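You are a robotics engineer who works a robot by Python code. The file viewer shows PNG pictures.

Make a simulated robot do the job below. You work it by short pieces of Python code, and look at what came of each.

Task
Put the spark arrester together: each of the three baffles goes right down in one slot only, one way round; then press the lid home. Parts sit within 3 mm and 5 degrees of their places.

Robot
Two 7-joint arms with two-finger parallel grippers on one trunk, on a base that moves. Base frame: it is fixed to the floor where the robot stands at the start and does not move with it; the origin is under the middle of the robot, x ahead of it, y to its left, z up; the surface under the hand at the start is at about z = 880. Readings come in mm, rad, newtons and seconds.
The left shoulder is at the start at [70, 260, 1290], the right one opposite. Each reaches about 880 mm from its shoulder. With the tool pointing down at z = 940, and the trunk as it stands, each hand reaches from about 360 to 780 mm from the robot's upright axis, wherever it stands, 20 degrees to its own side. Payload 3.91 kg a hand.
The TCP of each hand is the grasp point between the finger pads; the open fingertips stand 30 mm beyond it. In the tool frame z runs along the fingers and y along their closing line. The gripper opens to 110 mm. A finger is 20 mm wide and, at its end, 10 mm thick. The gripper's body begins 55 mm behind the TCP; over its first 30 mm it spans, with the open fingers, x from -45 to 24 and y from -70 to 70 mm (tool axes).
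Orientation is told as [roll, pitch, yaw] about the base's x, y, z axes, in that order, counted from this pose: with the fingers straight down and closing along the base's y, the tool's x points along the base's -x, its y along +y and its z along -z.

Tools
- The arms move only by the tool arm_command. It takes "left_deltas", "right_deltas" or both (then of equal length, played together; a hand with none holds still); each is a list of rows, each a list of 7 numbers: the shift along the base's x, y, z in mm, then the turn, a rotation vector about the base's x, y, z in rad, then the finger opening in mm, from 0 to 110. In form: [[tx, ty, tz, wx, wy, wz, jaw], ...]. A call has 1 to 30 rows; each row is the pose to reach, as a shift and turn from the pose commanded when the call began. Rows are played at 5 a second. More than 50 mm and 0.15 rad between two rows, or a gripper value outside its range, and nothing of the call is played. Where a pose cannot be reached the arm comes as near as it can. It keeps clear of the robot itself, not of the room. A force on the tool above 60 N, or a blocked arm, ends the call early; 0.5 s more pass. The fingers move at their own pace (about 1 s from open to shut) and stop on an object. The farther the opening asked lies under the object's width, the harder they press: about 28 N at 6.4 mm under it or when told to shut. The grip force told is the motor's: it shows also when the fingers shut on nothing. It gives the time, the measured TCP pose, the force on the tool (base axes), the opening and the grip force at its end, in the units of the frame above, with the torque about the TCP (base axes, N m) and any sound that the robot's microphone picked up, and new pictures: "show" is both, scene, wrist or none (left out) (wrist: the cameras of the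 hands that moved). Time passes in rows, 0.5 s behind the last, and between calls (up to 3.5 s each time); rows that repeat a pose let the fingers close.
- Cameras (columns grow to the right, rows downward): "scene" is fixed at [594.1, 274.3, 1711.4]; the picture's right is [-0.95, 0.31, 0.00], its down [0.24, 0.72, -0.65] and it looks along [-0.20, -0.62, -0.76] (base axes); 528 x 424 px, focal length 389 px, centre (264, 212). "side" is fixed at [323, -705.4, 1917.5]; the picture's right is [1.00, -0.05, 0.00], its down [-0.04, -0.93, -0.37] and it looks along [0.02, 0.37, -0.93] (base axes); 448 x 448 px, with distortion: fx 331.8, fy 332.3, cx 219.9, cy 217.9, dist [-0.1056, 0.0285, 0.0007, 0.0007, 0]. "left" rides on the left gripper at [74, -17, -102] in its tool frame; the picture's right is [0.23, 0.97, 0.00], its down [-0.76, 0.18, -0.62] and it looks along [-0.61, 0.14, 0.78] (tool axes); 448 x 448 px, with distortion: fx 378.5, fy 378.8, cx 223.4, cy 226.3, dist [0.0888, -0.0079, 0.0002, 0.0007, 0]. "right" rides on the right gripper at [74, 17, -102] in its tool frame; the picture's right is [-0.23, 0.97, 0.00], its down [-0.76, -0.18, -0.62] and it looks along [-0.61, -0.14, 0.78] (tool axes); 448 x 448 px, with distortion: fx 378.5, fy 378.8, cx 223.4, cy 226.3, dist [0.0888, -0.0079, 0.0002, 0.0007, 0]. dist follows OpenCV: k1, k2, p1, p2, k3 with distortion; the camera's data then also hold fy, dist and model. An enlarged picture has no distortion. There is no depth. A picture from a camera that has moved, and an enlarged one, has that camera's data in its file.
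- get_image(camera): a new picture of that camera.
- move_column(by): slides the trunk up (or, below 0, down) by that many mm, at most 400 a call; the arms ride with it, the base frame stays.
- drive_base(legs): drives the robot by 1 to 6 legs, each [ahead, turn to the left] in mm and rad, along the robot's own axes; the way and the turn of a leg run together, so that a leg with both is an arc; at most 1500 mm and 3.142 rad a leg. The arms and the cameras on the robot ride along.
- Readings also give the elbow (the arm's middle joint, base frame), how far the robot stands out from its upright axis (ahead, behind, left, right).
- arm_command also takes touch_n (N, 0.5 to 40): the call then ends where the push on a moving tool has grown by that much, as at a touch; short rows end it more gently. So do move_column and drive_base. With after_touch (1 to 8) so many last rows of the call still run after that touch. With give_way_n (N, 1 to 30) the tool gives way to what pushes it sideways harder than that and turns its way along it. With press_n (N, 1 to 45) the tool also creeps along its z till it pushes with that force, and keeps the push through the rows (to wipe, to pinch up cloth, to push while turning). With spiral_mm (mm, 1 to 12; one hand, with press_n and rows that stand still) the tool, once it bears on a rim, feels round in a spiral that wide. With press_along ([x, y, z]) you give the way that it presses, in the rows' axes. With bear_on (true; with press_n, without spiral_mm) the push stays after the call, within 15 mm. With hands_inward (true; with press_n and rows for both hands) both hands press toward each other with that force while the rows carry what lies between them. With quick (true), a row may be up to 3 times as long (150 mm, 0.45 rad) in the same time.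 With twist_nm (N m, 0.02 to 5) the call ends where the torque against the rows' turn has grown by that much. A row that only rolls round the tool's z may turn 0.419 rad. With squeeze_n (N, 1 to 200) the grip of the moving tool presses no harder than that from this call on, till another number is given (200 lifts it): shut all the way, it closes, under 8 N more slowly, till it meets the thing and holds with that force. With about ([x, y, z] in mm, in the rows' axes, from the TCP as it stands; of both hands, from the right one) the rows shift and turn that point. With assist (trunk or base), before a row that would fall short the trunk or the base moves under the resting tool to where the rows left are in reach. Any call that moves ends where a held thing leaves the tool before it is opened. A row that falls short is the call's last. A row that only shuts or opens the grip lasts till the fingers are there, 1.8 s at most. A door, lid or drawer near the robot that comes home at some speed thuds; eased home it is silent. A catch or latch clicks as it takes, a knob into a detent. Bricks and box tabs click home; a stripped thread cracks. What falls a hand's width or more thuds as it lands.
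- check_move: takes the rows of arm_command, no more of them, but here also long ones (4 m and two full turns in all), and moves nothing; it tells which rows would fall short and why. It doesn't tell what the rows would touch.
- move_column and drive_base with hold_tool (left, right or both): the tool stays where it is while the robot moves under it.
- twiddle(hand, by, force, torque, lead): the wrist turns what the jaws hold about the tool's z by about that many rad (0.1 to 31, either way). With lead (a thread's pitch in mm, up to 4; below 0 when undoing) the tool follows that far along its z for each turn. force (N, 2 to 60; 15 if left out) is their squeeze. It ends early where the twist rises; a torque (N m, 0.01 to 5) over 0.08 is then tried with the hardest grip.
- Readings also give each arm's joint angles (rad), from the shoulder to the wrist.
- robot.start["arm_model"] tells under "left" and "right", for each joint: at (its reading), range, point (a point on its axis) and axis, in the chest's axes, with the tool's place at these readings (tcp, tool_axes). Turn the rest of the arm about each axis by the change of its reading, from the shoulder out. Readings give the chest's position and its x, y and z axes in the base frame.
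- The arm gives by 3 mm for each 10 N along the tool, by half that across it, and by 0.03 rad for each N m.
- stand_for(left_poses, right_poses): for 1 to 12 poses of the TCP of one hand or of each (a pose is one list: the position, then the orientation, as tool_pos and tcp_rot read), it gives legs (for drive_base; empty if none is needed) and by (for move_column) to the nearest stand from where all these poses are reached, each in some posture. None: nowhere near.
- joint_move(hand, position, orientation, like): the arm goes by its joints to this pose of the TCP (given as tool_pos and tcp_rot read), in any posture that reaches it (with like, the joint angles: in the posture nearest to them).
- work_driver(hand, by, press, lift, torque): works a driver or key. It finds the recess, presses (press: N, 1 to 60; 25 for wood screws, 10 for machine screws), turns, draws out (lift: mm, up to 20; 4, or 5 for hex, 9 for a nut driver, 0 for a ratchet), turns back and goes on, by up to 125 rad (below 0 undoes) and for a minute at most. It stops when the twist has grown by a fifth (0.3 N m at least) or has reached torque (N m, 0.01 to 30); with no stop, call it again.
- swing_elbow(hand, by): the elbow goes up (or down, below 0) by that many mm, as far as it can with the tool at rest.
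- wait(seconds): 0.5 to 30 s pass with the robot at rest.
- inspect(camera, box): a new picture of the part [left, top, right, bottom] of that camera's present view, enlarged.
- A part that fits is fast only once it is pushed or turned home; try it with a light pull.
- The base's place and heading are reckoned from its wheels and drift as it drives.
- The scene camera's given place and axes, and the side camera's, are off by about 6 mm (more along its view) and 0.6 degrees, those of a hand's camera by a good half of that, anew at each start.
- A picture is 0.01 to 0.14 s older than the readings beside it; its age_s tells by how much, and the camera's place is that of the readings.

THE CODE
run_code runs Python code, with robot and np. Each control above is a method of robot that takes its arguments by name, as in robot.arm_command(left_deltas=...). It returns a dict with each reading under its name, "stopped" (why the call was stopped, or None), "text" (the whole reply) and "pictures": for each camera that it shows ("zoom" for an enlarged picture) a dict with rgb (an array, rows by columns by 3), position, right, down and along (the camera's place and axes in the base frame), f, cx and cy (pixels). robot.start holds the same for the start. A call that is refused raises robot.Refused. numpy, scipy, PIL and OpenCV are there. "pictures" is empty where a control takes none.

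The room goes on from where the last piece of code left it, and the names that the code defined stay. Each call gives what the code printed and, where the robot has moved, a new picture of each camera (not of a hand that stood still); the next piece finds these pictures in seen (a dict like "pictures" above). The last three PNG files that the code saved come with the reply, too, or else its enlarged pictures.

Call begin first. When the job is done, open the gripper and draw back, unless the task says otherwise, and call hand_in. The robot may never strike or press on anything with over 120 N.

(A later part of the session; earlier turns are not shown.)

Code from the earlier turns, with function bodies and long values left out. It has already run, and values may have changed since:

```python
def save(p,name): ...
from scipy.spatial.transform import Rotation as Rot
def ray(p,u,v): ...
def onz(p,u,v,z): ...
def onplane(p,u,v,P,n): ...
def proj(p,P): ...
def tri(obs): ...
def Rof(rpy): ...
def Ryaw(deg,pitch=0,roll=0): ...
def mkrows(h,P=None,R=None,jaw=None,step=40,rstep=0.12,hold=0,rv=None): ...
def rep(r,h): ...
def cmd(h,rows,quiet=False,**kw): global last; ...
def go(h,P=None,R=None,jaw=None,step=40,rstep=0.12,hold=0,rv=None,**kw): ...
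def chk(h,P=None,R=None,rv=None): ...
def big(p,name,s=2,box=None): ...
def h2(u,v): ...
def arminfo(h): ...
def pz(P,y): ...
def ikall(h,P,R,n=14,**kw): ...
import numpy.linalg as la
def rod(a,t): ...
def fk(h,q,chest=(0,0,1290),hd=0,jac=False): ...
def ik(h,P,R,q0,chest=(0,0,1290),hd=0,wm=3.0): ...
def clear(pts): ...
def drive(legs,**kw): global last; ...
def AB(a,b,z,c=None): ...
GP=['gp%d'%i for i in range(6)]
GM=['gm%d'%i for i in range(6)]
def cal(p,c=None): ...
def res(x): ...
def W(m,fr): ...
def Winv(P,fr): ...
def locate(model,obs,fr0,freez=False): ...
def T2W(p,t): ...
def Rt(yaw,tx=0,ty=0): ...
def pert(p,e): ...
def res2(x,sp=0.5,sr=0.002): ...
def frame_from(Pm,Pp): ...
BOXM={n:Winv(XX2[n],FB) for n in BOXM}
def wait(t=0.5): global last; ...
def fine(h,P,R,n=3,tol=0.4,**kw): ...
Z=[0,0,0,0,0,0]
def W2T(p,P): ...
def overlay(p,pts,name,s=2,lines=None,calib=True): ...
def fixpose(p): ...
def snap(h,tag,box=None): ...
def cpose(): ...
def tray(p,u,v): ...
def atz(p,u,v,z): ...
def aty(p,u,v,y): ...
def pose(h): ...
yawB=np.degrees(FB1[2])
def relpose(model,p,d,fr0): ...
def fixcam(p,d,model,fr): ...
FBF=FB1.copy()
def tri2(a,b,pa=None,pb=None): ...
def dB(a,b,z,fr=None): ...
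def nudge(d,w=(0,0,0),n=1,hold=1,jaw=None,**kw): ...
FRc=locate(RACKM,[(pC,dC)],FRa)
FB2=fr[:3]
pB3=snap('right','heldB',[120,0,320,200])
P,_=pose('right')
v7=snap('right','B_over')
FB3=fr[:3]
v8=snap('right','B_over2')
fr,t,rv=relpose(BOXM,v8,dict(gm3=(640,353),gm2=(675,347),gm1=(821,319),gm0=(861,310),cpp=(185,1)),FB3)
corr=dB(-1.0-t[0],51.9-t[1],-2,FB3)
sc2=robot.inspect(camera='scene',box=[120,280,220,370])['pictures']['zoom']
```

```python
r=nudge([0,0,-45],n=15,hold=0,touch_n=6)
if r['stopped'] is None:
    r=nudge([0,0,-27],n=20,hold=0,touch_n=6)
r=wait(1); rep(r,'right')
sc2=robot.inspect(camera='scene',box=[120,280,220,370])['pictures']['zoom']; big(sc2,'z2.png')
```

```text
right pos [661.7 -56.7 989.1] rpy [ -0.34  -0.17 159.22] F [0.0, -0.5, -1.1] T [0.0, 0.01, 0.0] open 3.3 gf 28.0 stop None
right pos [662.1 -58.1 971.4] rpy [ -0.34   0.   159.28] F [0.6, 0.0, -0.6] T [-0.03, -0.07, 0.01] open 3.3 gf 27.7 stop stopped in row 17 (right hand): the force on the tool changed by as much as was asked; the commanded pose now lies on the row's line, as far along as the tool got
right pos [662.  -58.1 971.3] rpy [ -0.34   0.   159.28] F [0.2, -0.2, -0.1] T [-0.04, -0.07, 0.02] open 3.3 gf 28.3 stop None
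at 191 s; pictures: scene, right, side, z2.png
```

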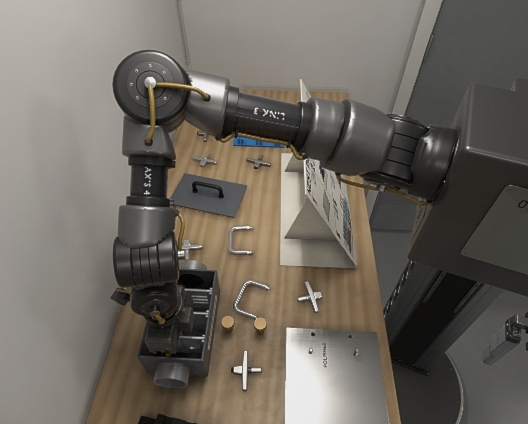

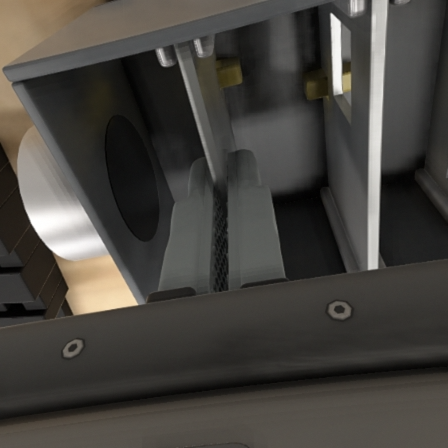

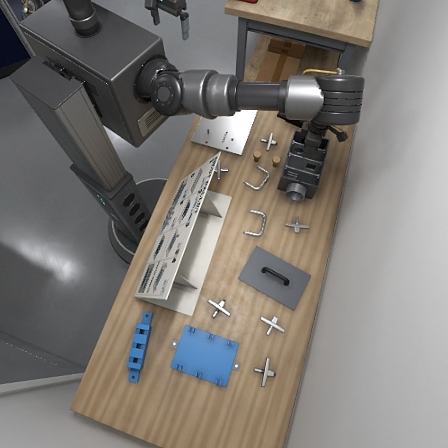

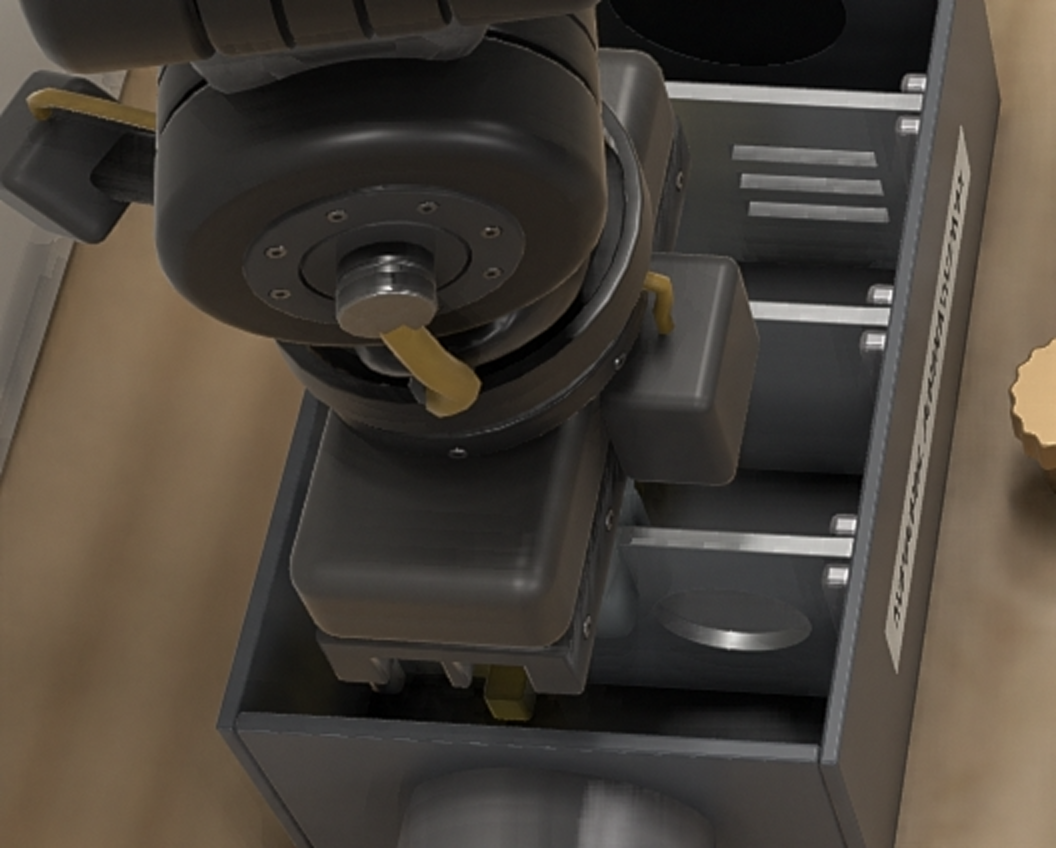

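```python
cmd('right',[Z+[22]]*3)
r=nudge([0,0,70],n=7,hold=0,touch_n=6)
go('right',W([30,-10,1110],FB3),Rt(yawB+180),jaw=110,hold=2)
v9=snap('right','allin'); overlay(v9,W(list(BOXM.values()),FB3),'z1.png')
go('right',[650,-120,1190],Rt(175),quiet=True)
r=drive([[0,-0.62]])
sc3=robot.inspect(camera='scene',box=[125,255,235,375])['pictures']['zoom']; big(sc3,'z2.png')
FL=np.array([507,-502,np.radians(-32.8)])
go('right',W([60,-10,1120],FL),Rt(147.2),hold=2); arminfo('right')
l1=snap('right','lid1'); big(l1,'z3.png')
```

```text
right pos [661.  -56.7 970.5] rpy [ -0.34   0.   159.28] F [-0.8, 0.9, 0.4] T [0.0, -0.01, -0.01] open 21.6 gf 0.1 stop None
right pos [ 660.9  -55.8 1041.5] rpy [ -0.4    0.11 159.4 ] F [0.8, 0.3, -0.3] T [0.04, 0.0, -0.01] open 21.6 gf 0.1 stop None
right pos [ 667.6 -124.9 1109.3] rpy [  0.23   0.   159.45] F [0.5, -0.3, -0.7] T [0.0, -0.01, 0.0] open 109.8 gf 0.1 stop None
base [-1.8, 3.2, 0.245] None
right pos [ 450.5 -481.6 1191.4] rpy [  0.    -0.11 138.31] F [0.0, 0.2, 0.0] T [-0.01, -0.01, 0.01] open 109.8 gf 0.1 stop None
right pos [ 551.2 -541.3 1120. ] rpy [ -0.23  -0.06 146.96] F [0.4, -0.7, -0.4] T [0.03, 0.0, 0.0] open 109.8 gf 0.0 stop None
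  joints [-0.394, 2.15, -0.105, 1.55, -1.011, 0.545, -0.518] elbow [314.5, -516.4, 1466.4] chest [0.7, -0.9, 1288.1]
at 202 s; pictures: scene, right, left, side, z1.png, z2.png, z3.png
```

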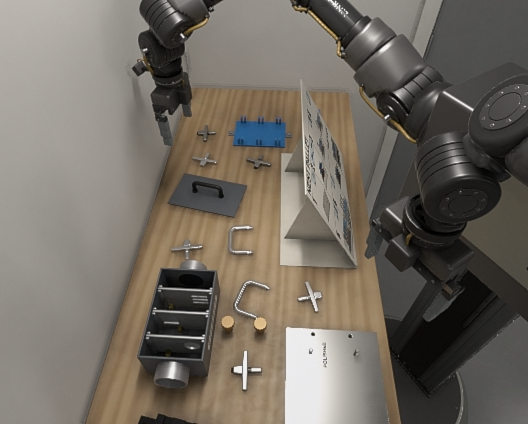

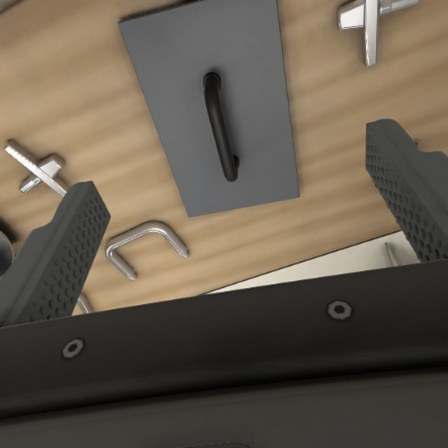

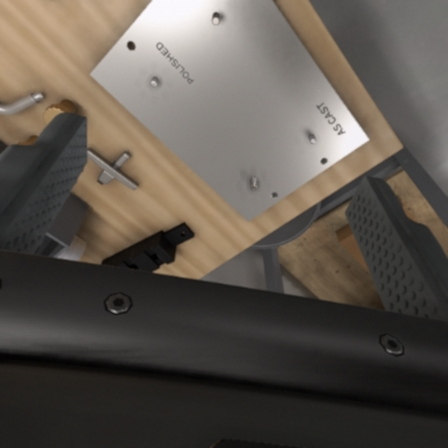

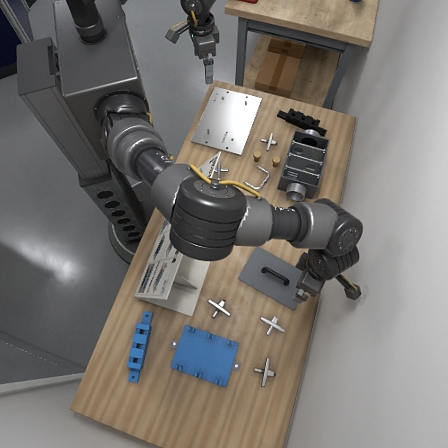

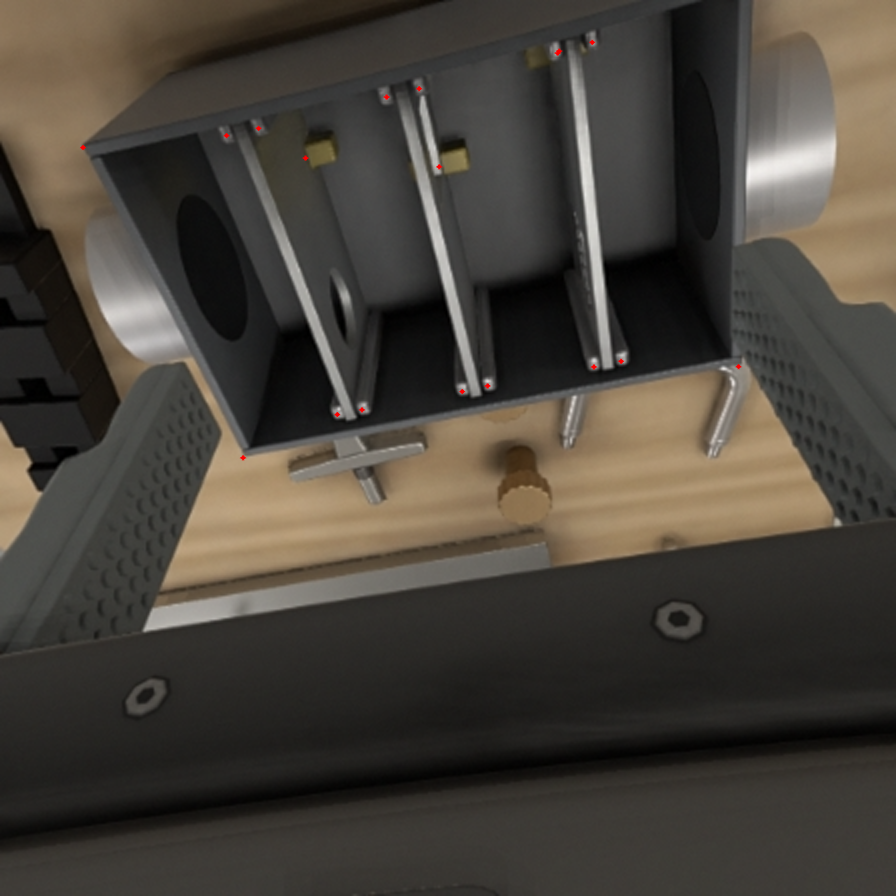

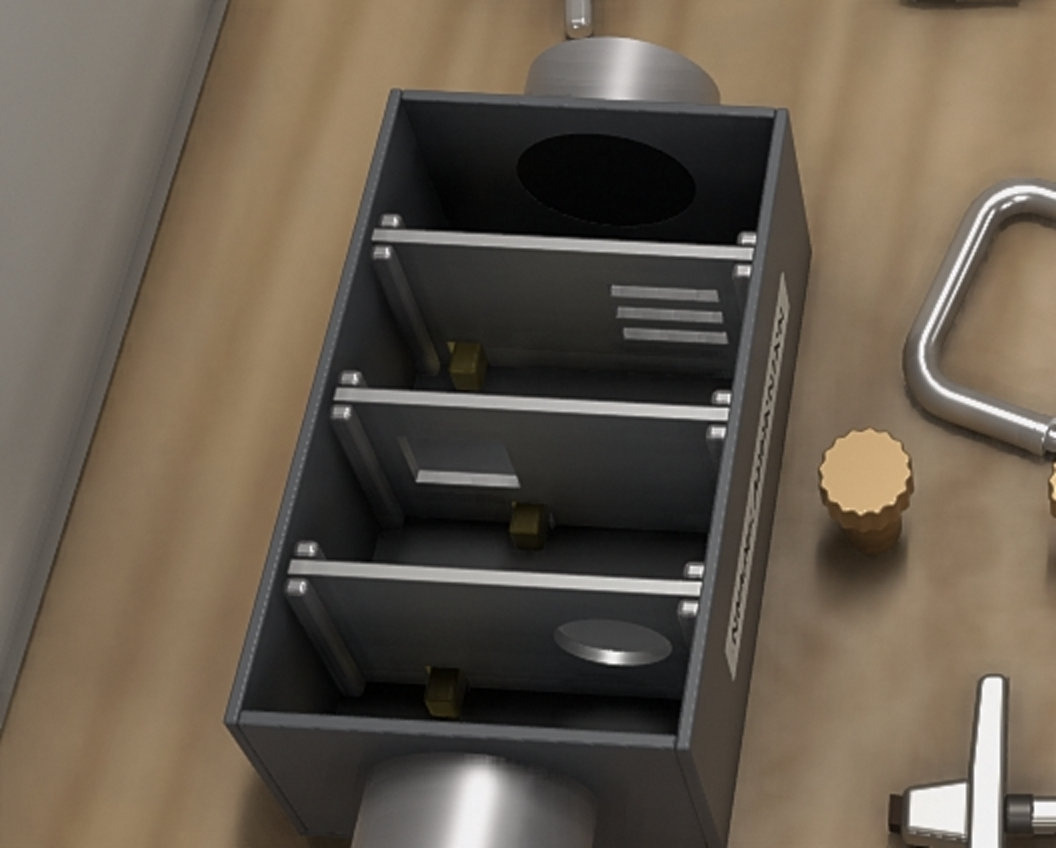

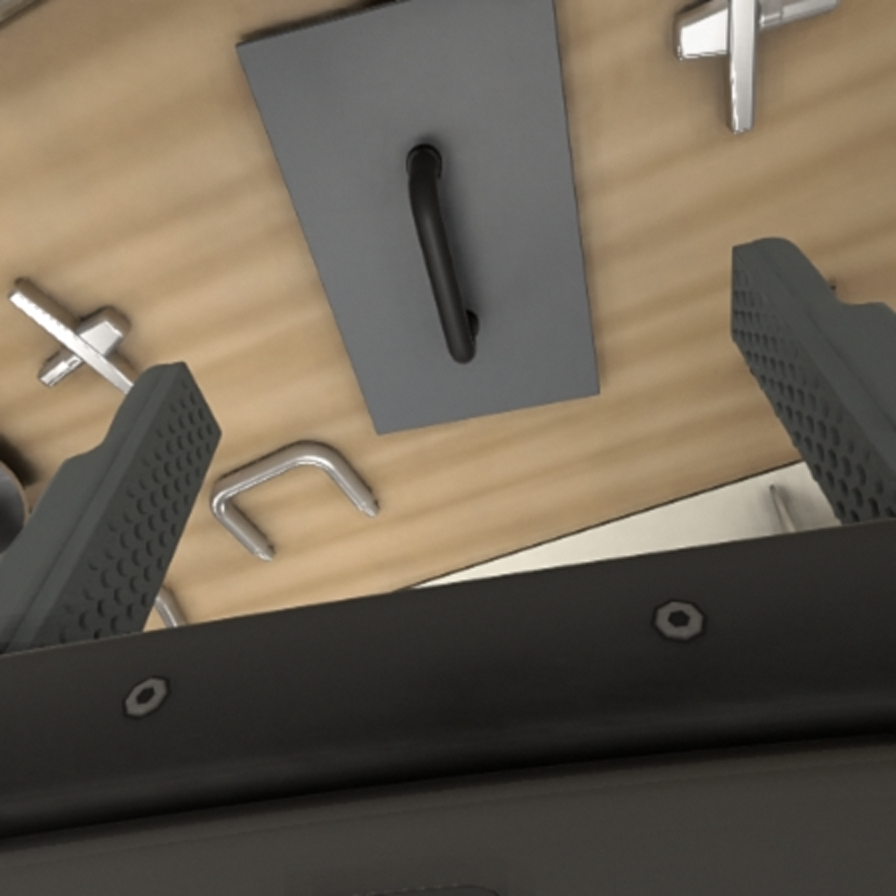

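```python
go('right',W([-15,-45,1090],FL),Rt(57.2),hold=2); arminfo('right')
l2=snap('right','lid2'); big(l2,'z1.png')
go('right',W([0,0,1110],FL),Rt(147.2),quiet=True)
go('right',W([15,55,1080],FL),Rt(237.2),hold=2); arminfo('right')
l3=snap('right','lid3'); big(l3,'z2.png')
```

```text
right pos [ 470.7 -534.4 1090.9] rpy [ 0.    0.06 57.58] F [-0.3, -0.3, 0.3] T [0.0, -0.02, -0.02] open 109.8 gf 0.1 stop None
  joints [0.031, 1.972, -0.319, 1.847, -1.189, 0.309, 1.08] elbow [242.3, -572.2, 1429.5] chest [2.1, 0.5, 1288.8]
right pos [ 547.7 -464.2 1080.1] rpy [  -0.23    0.23 -123.07] F [-0.4, 0.1, 0.2] T [-0.01, -0.03, 0.0] open 109.8 gf 0.0 stop None
  joints [-0.522, 2.316, -0.185, 1.787, -0.635, 0.463, -1.724] elbow [351.5, -470.7, 1491.9] chest [1.3, -0.6, 1290.1]
at 213 s; pictures: scene, right, side, z1.png, z2.png
```

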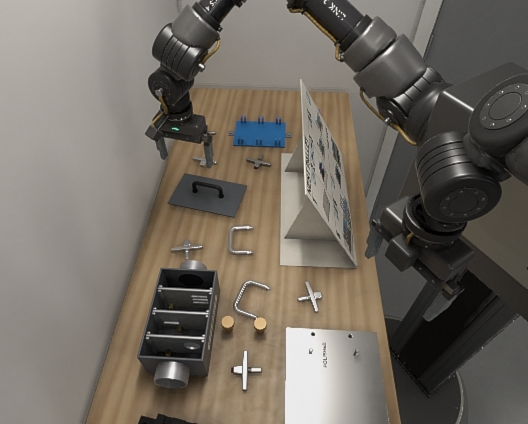

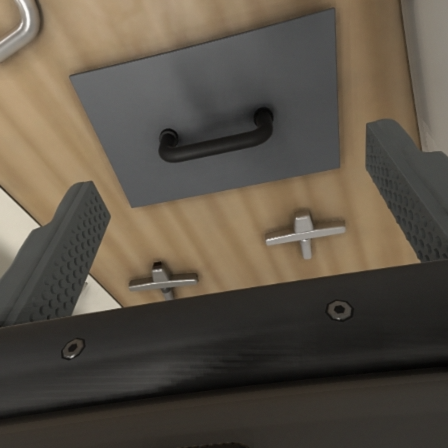

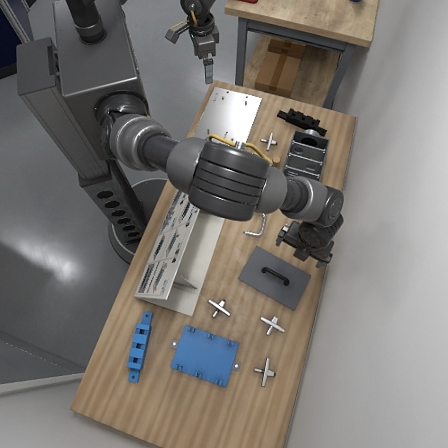

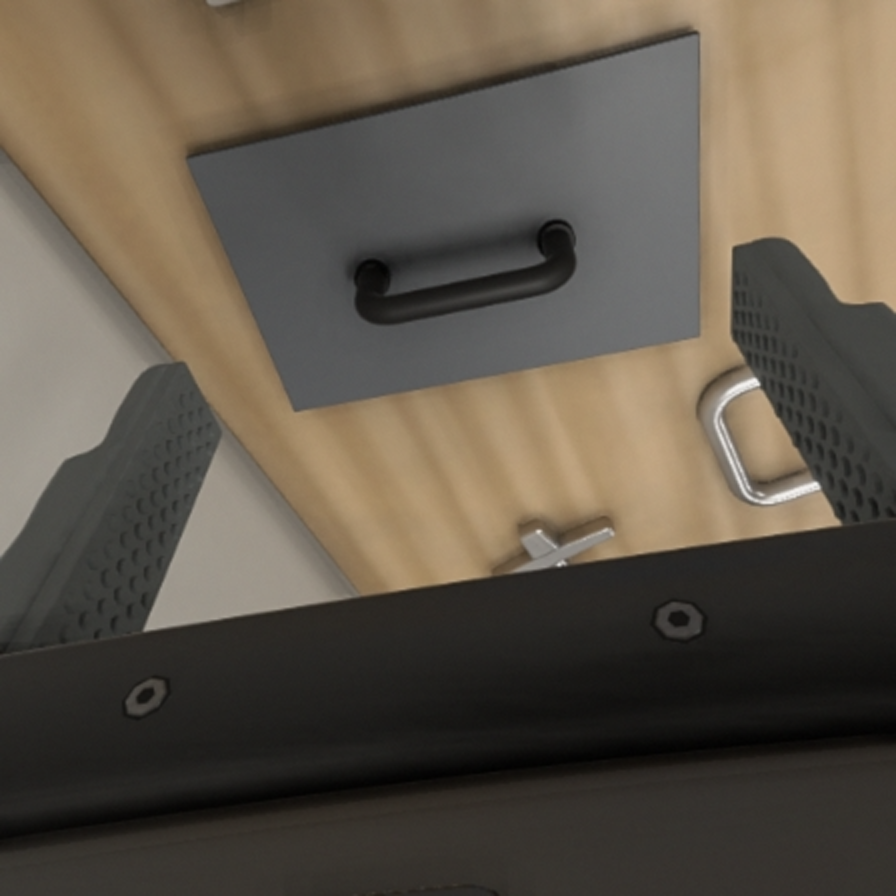

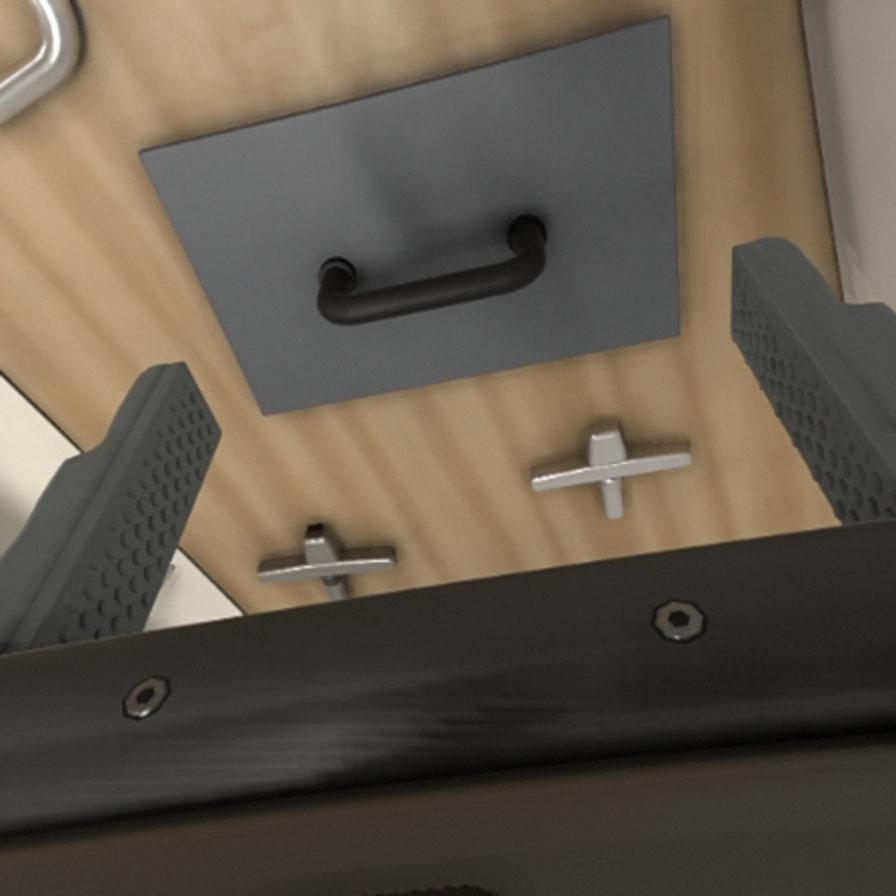

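```python
LO=[(l1,dict(pp=(236,47),mp=(378,434),mm=(600,393))),(l2,dict(pm=(187,159),mm=(699,34),mp=(699,336),pp=(295,411),bar=(468,294))),(l3,dict(mp=(139,153),pp=(669,17),pm=(680,335),mm=(263,416),bar=(432,292)))]
LX={}
for n in ['pp','pm','mp','mm','bar']:
    LX[n],e=tri([(cal(p),*h2(*d[n])) for p,d in LO if n in d]); print(n,LX[n],e)
FL=frame_from([LX['mp'],LX['mm']],[LX['pp'],LX['pm']]); print(FL,np.degrees(FL[2]))
for n in LX: print(n,Winv(LX[n],FL))
print('bar dia',la.norm(onplane(cal(l2),*h2(465,279),LX['bar'],l2['along'])-onplane(cal(l2),*h2(470,309),LX['bar'],l2['along'])))
```

```text
pp [ 622.93 -492.55  889.71] [0.67, 0.94, 1.49]
pm [ 555.68 -596.71  889.45] [1.5, 1.5]
mp [ 457.66 -385.33  889.33] [0.41, 0.97, 1.35]
mm [ 389.89 -489.6   890.05] [0.38, 1.09, 0.79]
bar [ 506.56 -490.78  924.35] [2.81, 2.81]
[ 506.54 -491.05   -0.57] -32.91808840689318
pp [ 98.52  61.99 889.71]
pm [ 98.67 -61.99 889.45]
mp [-98.48  62.18 889.33]
mm [-98.71 -62.18 890.05]
bar [ -0.13   0.23 924.35]
bar dia 12.002328856305542
at 213 s; pictures: none, as the robot has not moved
```

```python
LIDM=dict(pp=[98.6,62.1,889.6],pm=[98.6,-62.1,889.6],mp=[-98.6,62.1,889.6],mm=[-98.6,-62.1,889.6])
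yawL=np.degrees(FL[2])
go('right',W([0,0,1080],FL),Rt(yawL+180),jaw=40,quiet=True)
go('right',W([0,0,990],FL),Rt(yawL+180),step=20,hold=2); arminfo('right')
l4=snap('right','lid4'); overlay(l4,W(list(LIDM.values()),FL),'z1.png',lines=[W([LIDM[k] for k in ['pp','pm','mm','mp','pp']],FL),W([[-40,0,924.4],[40,0,924.4]],FL)])
```

```text
right pos [ 506.5 -490.4  989.9] rpy [  0.17  -0.17 147.19] F [0.0, 0.4, 0.2] T [-0.03, 0.0, 0.0] open 39.6 gf 0.1 stop None
  joints [-0.579, 2.018, -0.079, 1.817, -0.812, 0.206, -0.302] elbow [327.8, -537.7, 1405.4] chest [1.3, -0.1, 1290.1]
at 218 s; pictures: scene, right, side, z1.png
```

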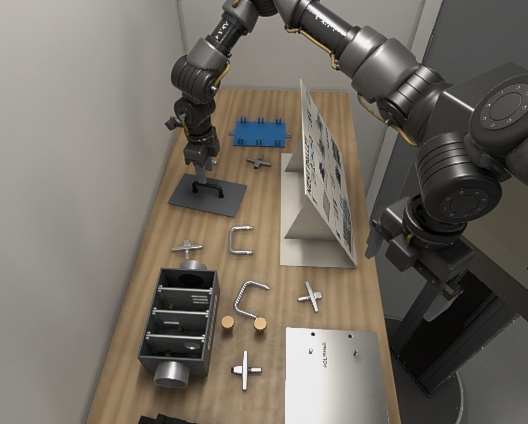

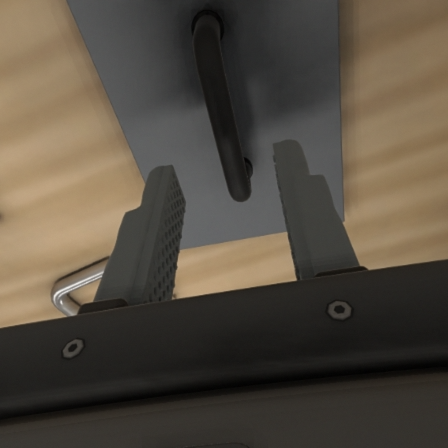

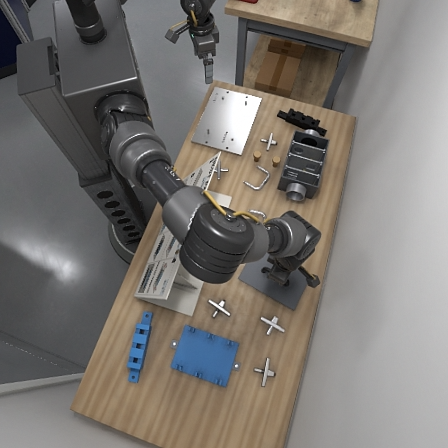

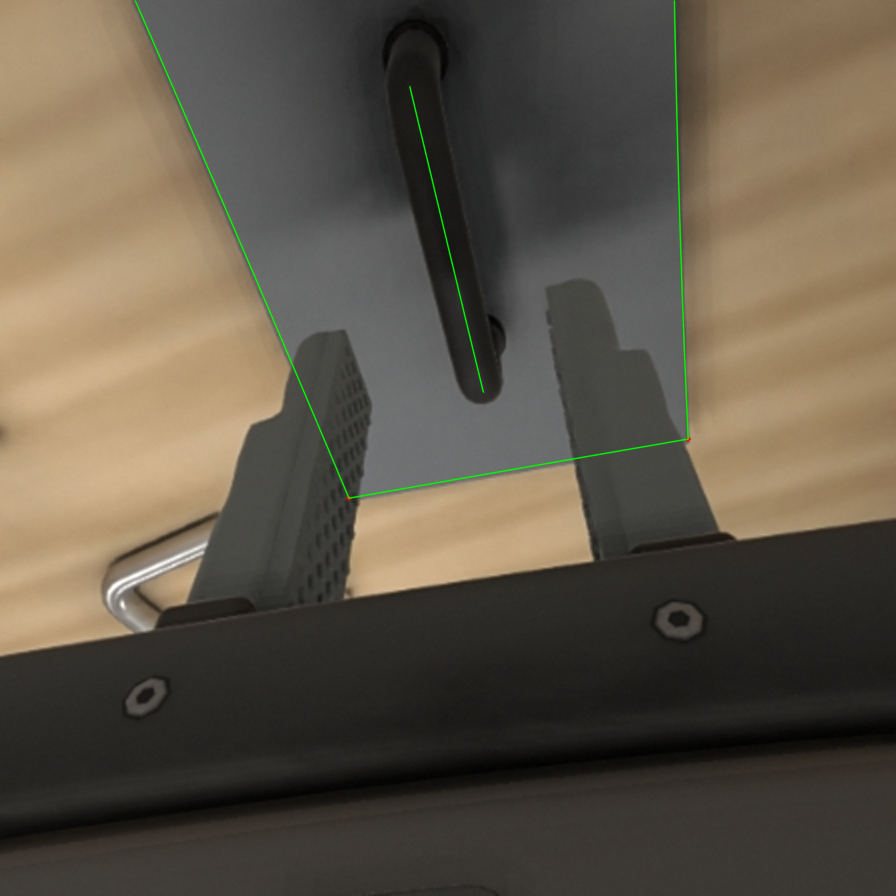

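```python
t=Winv(l4['tcp'],FL); print(t)
nudge(dB(-t[0]*0.7,-t[1]*0.7,-30,FL),n=3,hold=0)
r=nudge([0,0,926-(t[2]-30)],n=10,hold=0,touch_n=6)
assert r['stopped'] is None
cmd('right',[Z+[22]]*2)
r=cmd('right',[Z+[0]]*4)
l5=snap('right','lid5'); print(Winv(l5['tcp'],FL))
overlay(l5,None,'z1.png',lines=[W([LIDM[k] for k in ['pp','pm','mm','mp','pp']],FL),W([[-40,0,924.4],[40,0,924.4]],FL)])
r=cmd('right',[[0,0,z,0,0,0,0] for z in (3,6,10,15,20,30,40,50,60)],touch_n=20)
r=wait(1); rep(r,'right')
l6=snap('right','lid6')
def lidT(z=36.4,x=0,y=0): return [[x+98.6,y+62.1,z],[x+98.6,y-62.1,z],[x-98.6,y-62.1,z],[x-98.6,y+62.1,z],[x+98.6,y+62.1,z]]
overlay(l6,None,'z2.png',lines=[T2W(l6,lidT()),T2W(l6,[[-40,0,1.6],[40,0,1.6]])])
sc4=robot.inspect(camera='scene',box=[150,135,260,225])['pictures']['zoom']; big(sc4,'z3.png')
```

```text
[ -1.5    0.12 991.18]
right pos [ 507.4 -492.3  962.2] rpy [  0.17  -0.29 147.19] F [-0.1, -0.8, -0.2] T [-0.01, -0.02, -0.04] open 39.6 gf 0.0 stop None
right pos [ 508.8 -491.3  925.6] rpy [  0.06  -0.17 147.19] F [0.1, 0.3, -0.2] T [-0.02, 0.03, 0.01] open 39.6 gf 0.1 stop None
right pos [ 508.  -491.   924.8] rpy [  0.06  -0.17 147.19] F [-0.4, 0.0, -1.1] T [-0.02, 0.02, 0.02] open 21.8 gf 0.1 stop None
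right pos [ 508.5 -489.8  926.4] rpy [  0.17  -0.29 147.19] F [-1.6, -0.7, 0.6] T [0.12, 0.17, 0.0] open 11.3 gf 27.8 stop None
[  0.49   0.91 925.78]
right pos [ 508.1 -492.1  986.8] rpy [  0.06  -0.29 147.19] F [-0.4, 1.0, -2.3] T [-0.02, 0.04, 0.0] open 11.3 gf 28.3 stop None
right pos [ 508.1 -492.2  986.4] rpy [  0.06  -0.29 147.19] F [-0.2, 0.5, -3.4] T [0.02, 0.01, -0.01] open 11.3 gf 27.8 stop None
at 228 s; pictures: scene, right, side, z1.png, z2.png, z3.png
```

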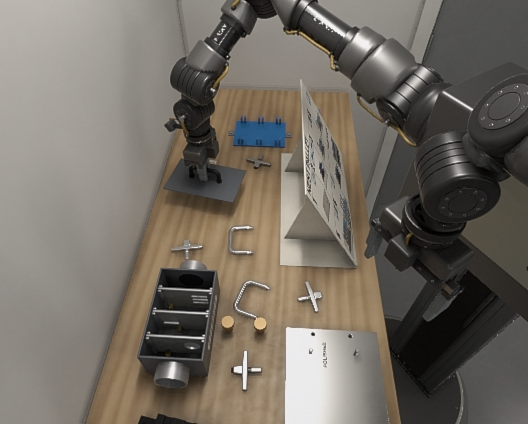

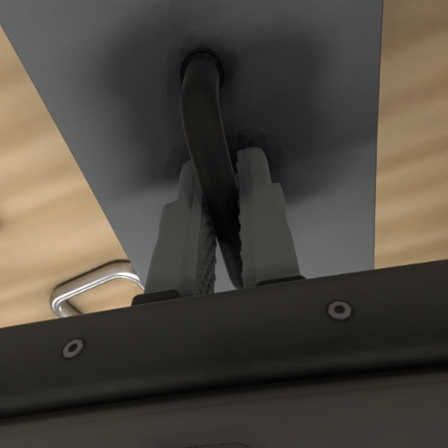

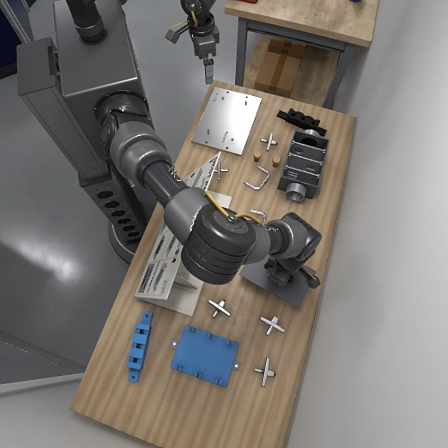

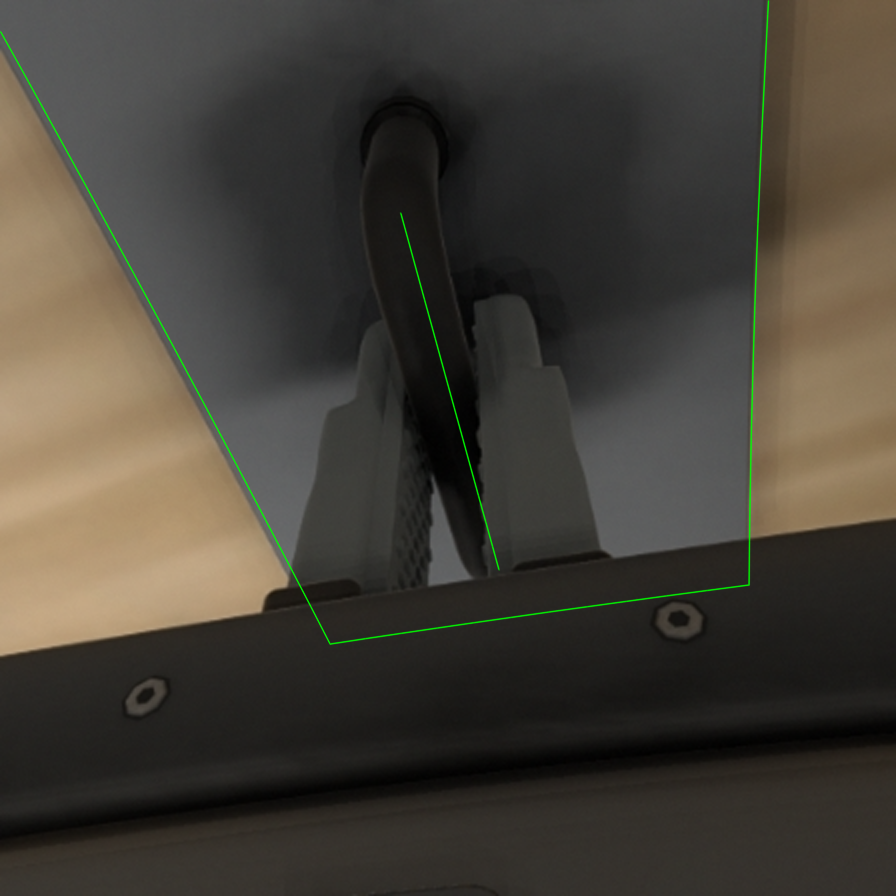

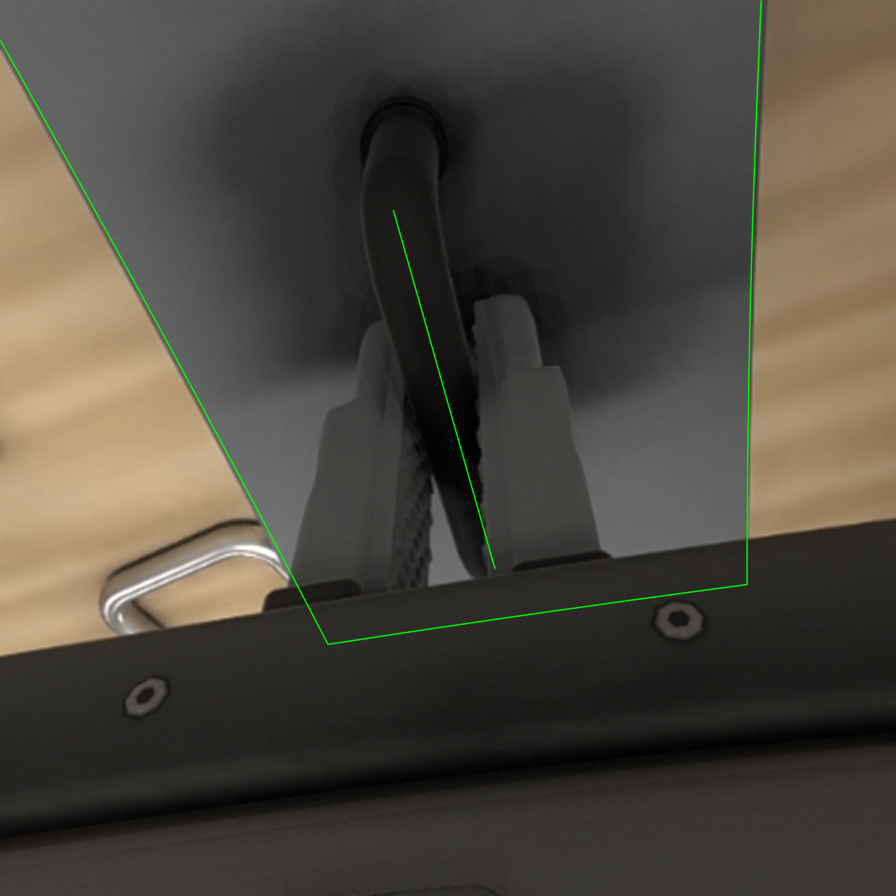

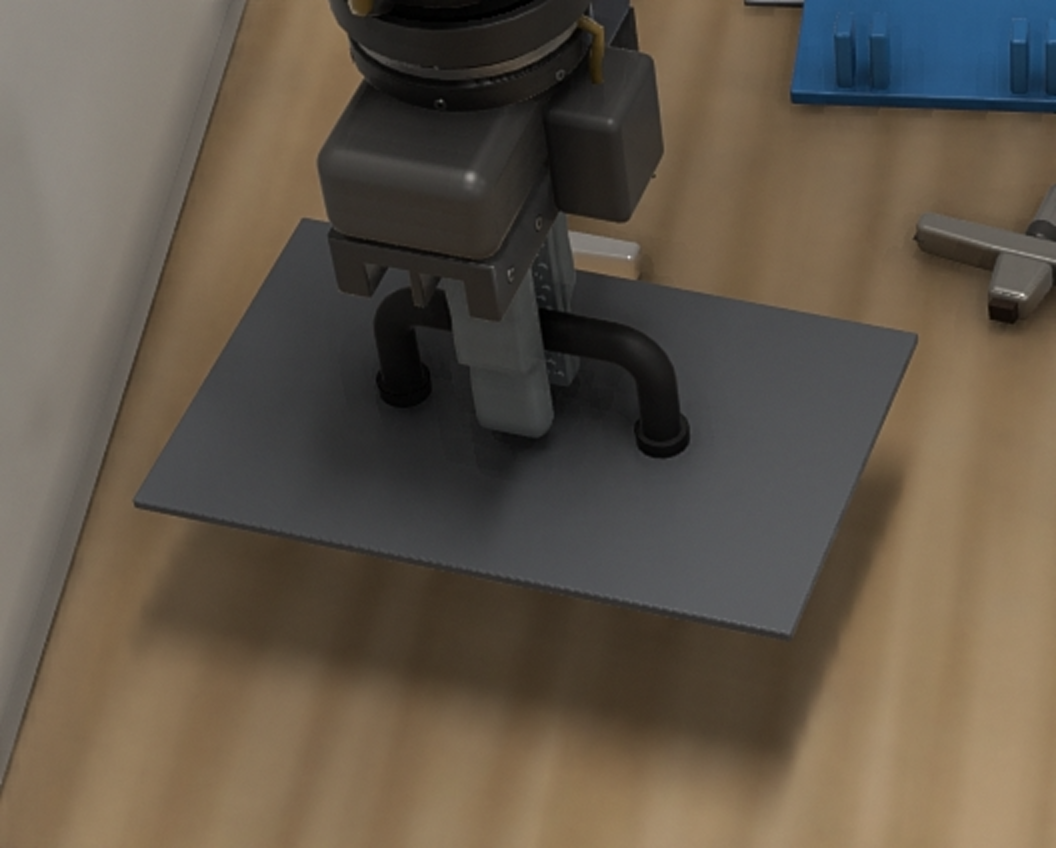

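```python
go('right',[500,-485,1110],quiet=True)
go('right',[465,-450,1120],Rt(34),rstep=0.09); arminfo('right')
r=drive([[0,0.63]])
go('right',W([-75,-40,1110],FB3),Rt(yawB+90),step=25,hold=2); arminfo('right')
l7=snap('right','lid7'); overlay(l7,W(list(BOXM.values()),FB3),'z1.png',lines=[T2W(l7,lidT(36.3,-0.3,0.4))])
```

```text
right pos [ 464.9 -447.8 1120.2] rpy [ 0.17  0.11 34.09] F [-0.1, -0.4, -3.3] T [0.02, 0.03, 0.0] open 11.3 gf 28.3 stop None
  joints [-0.079, 2.037, -0.077, 2.084, -1.197, 0.326, 1.801] elbow [260.2, -552.9, 1457.2] chest [1.3, -1.0, 1290.1]
base [-0.8, -2.5, 0.884] None
right pos [ 640.9  -86.1 1120.5] rpy [ 0.29  0.06 70.76] F [0.4, -0.2, -3.9] T [-0.02, 0.0, -0.02] open 11.3 gf 28.0 stop None
right pos [ 559.3 -115.7 1111.8] rpy [ 0.06  0.06 69.5 ] F [0.0, -0.6, -2.6] T [0.0, 0.03, 0.03] open 11.3 gf 28.0 stop None
  joints [0.237, 2.056, -0.349, 2.419, -1.159, 0.246, 2.002] elbow [503.2, -331.0, 1457.7] chest [0.8, 0.6, 1290.4]
at 238 s; pictures: scene, right, left, side, z1.png
```

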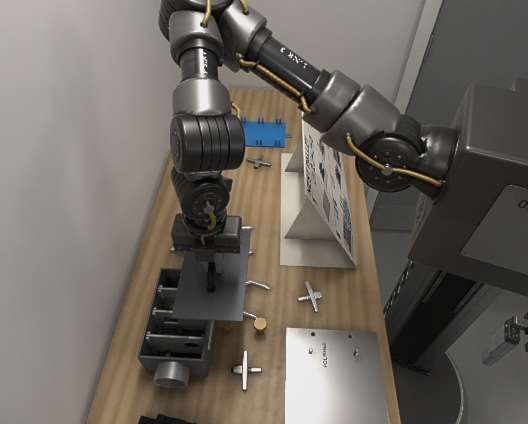

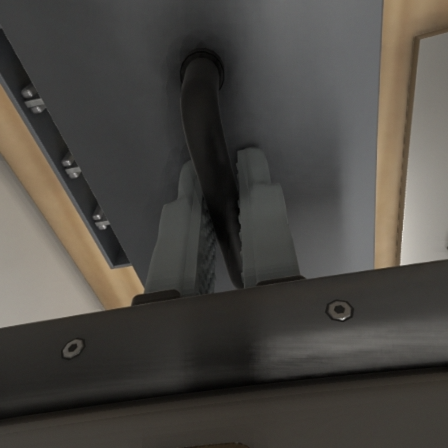

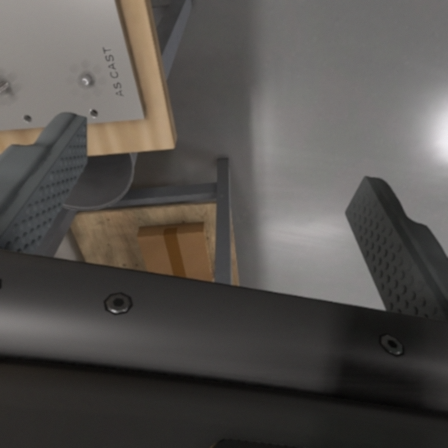

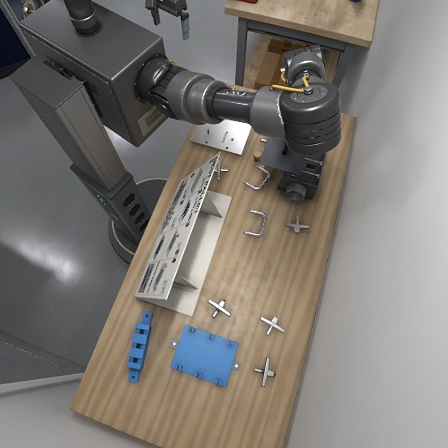

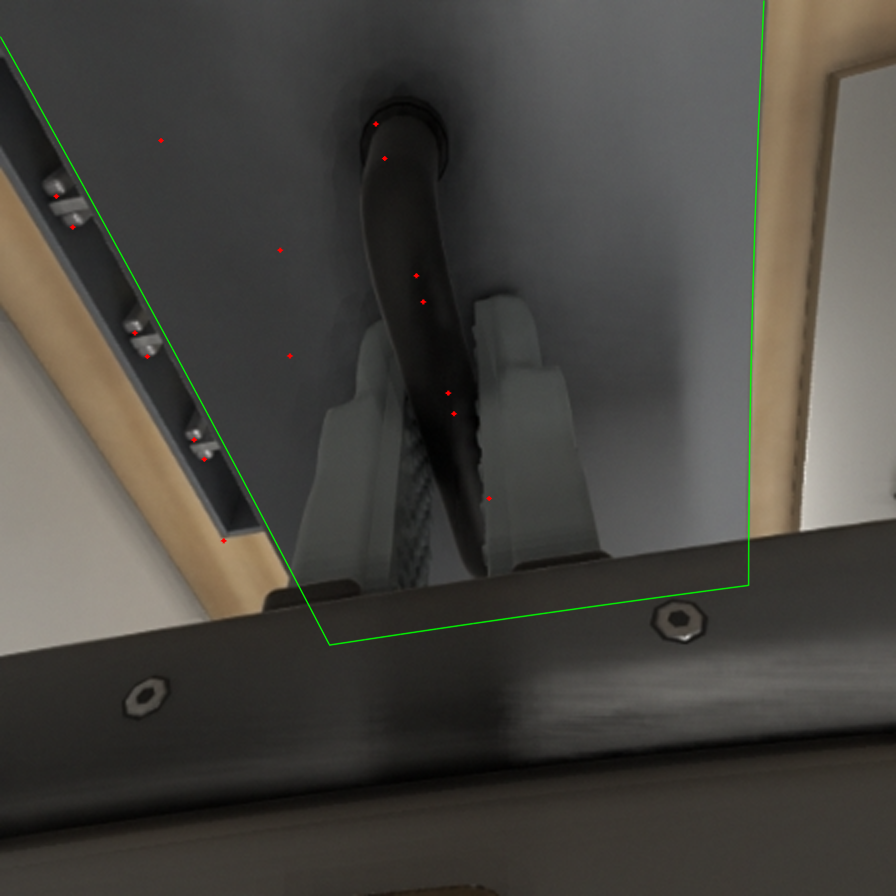

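```python
d7=dict(gp0=(55,187),gp1=(73,218),gp2=(133,325),gp3=(147,349),gp4=(193,433),gp5=(205,452),cpp=(224,536))
relpose(BOXM,l7,d7,FB3)
FB4=locate(BOXM,[(l7,d7)],FB3); yawB=np.degrees(FB4[2])
t=Winv(l7['tcp'],FB4); print(t)
go('right',W([0.4,-0.3,1075],FB4),Rt(yawB+90),step=20,quiet=True)
go('right',W([0.4,-0.3,1032],FB4),Rt(yawB+90),step=10,touch_n=5)
r=wait(0.5); rep(r,'right')
sc5=robot.inspect(camera='scene',box=[125,255,235,375])['pictures']['zoom']; big(sc5,'z1.png')
sd5=robot.inspect(camera='side',box=[265,120,350,205])['pictures']['zoom']; big(sd5,'z2.png')
dsc3=dict(cpm=(390,89),cmm=(788,111),cmp=(690,750),cpp=(223,722),**dict(zip(GP,[(391,220),(383,253),(351,378),(341,412),(307,549),(297,586)])),**dict(zip(GM,[(748,239),(742,271),(722,397),(716,432),(694,570),(688,608)])))
CSC=fixcam(sc3,dsc3,BOXM,FBF)
for n in ['cpm','cmm','cmp','cpp']: print(n,Winv(onz(cal(sc3,CSC),*h2(*dsc3[n]),977.7),FBF))
```

```text
frame [ 641.14 -107.62] -20.81 [-0.71] rms 0.35 max 0.69
tool in box [ -74.45  -37.   1112.28] rot [  0.04   0.05 -89.67]
frame [ 640.66 -107.71] -20.85 [] rms 0.37 max 0.7
[ -74.01  -36.8  1111.57]
right pos [ 642.5 -108.8 1033.1] rpy [-0.06  0.4  68.93] F [0.3, -1.1, -3.4] T [-0.01, 0.01, 0.03] open 11.3 gf 27.9 stop None
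right pos [ 642.4 -108.7 1033.3] rpy [-0.06  0.4  68.93] F [0.3, -0.3, -3.2] T [-0.01, 0.04, 0.02] open 11.3 gf 28.3 stop None
cam fit [ 1.73  7.7  -2.47] [-0.19  0.19 -0.71] 1.9935051164596302
cpm [ 62.07 -97.84 977.7 ]
cmm [-61.89 -97.31 977.7 ]
cmp [-61.87  98.03 977.7 ]
cpp [ 62.1   97.77 977.7 ]
at 243 s; pictures: scene, right, side, z1.png, z2.png
```

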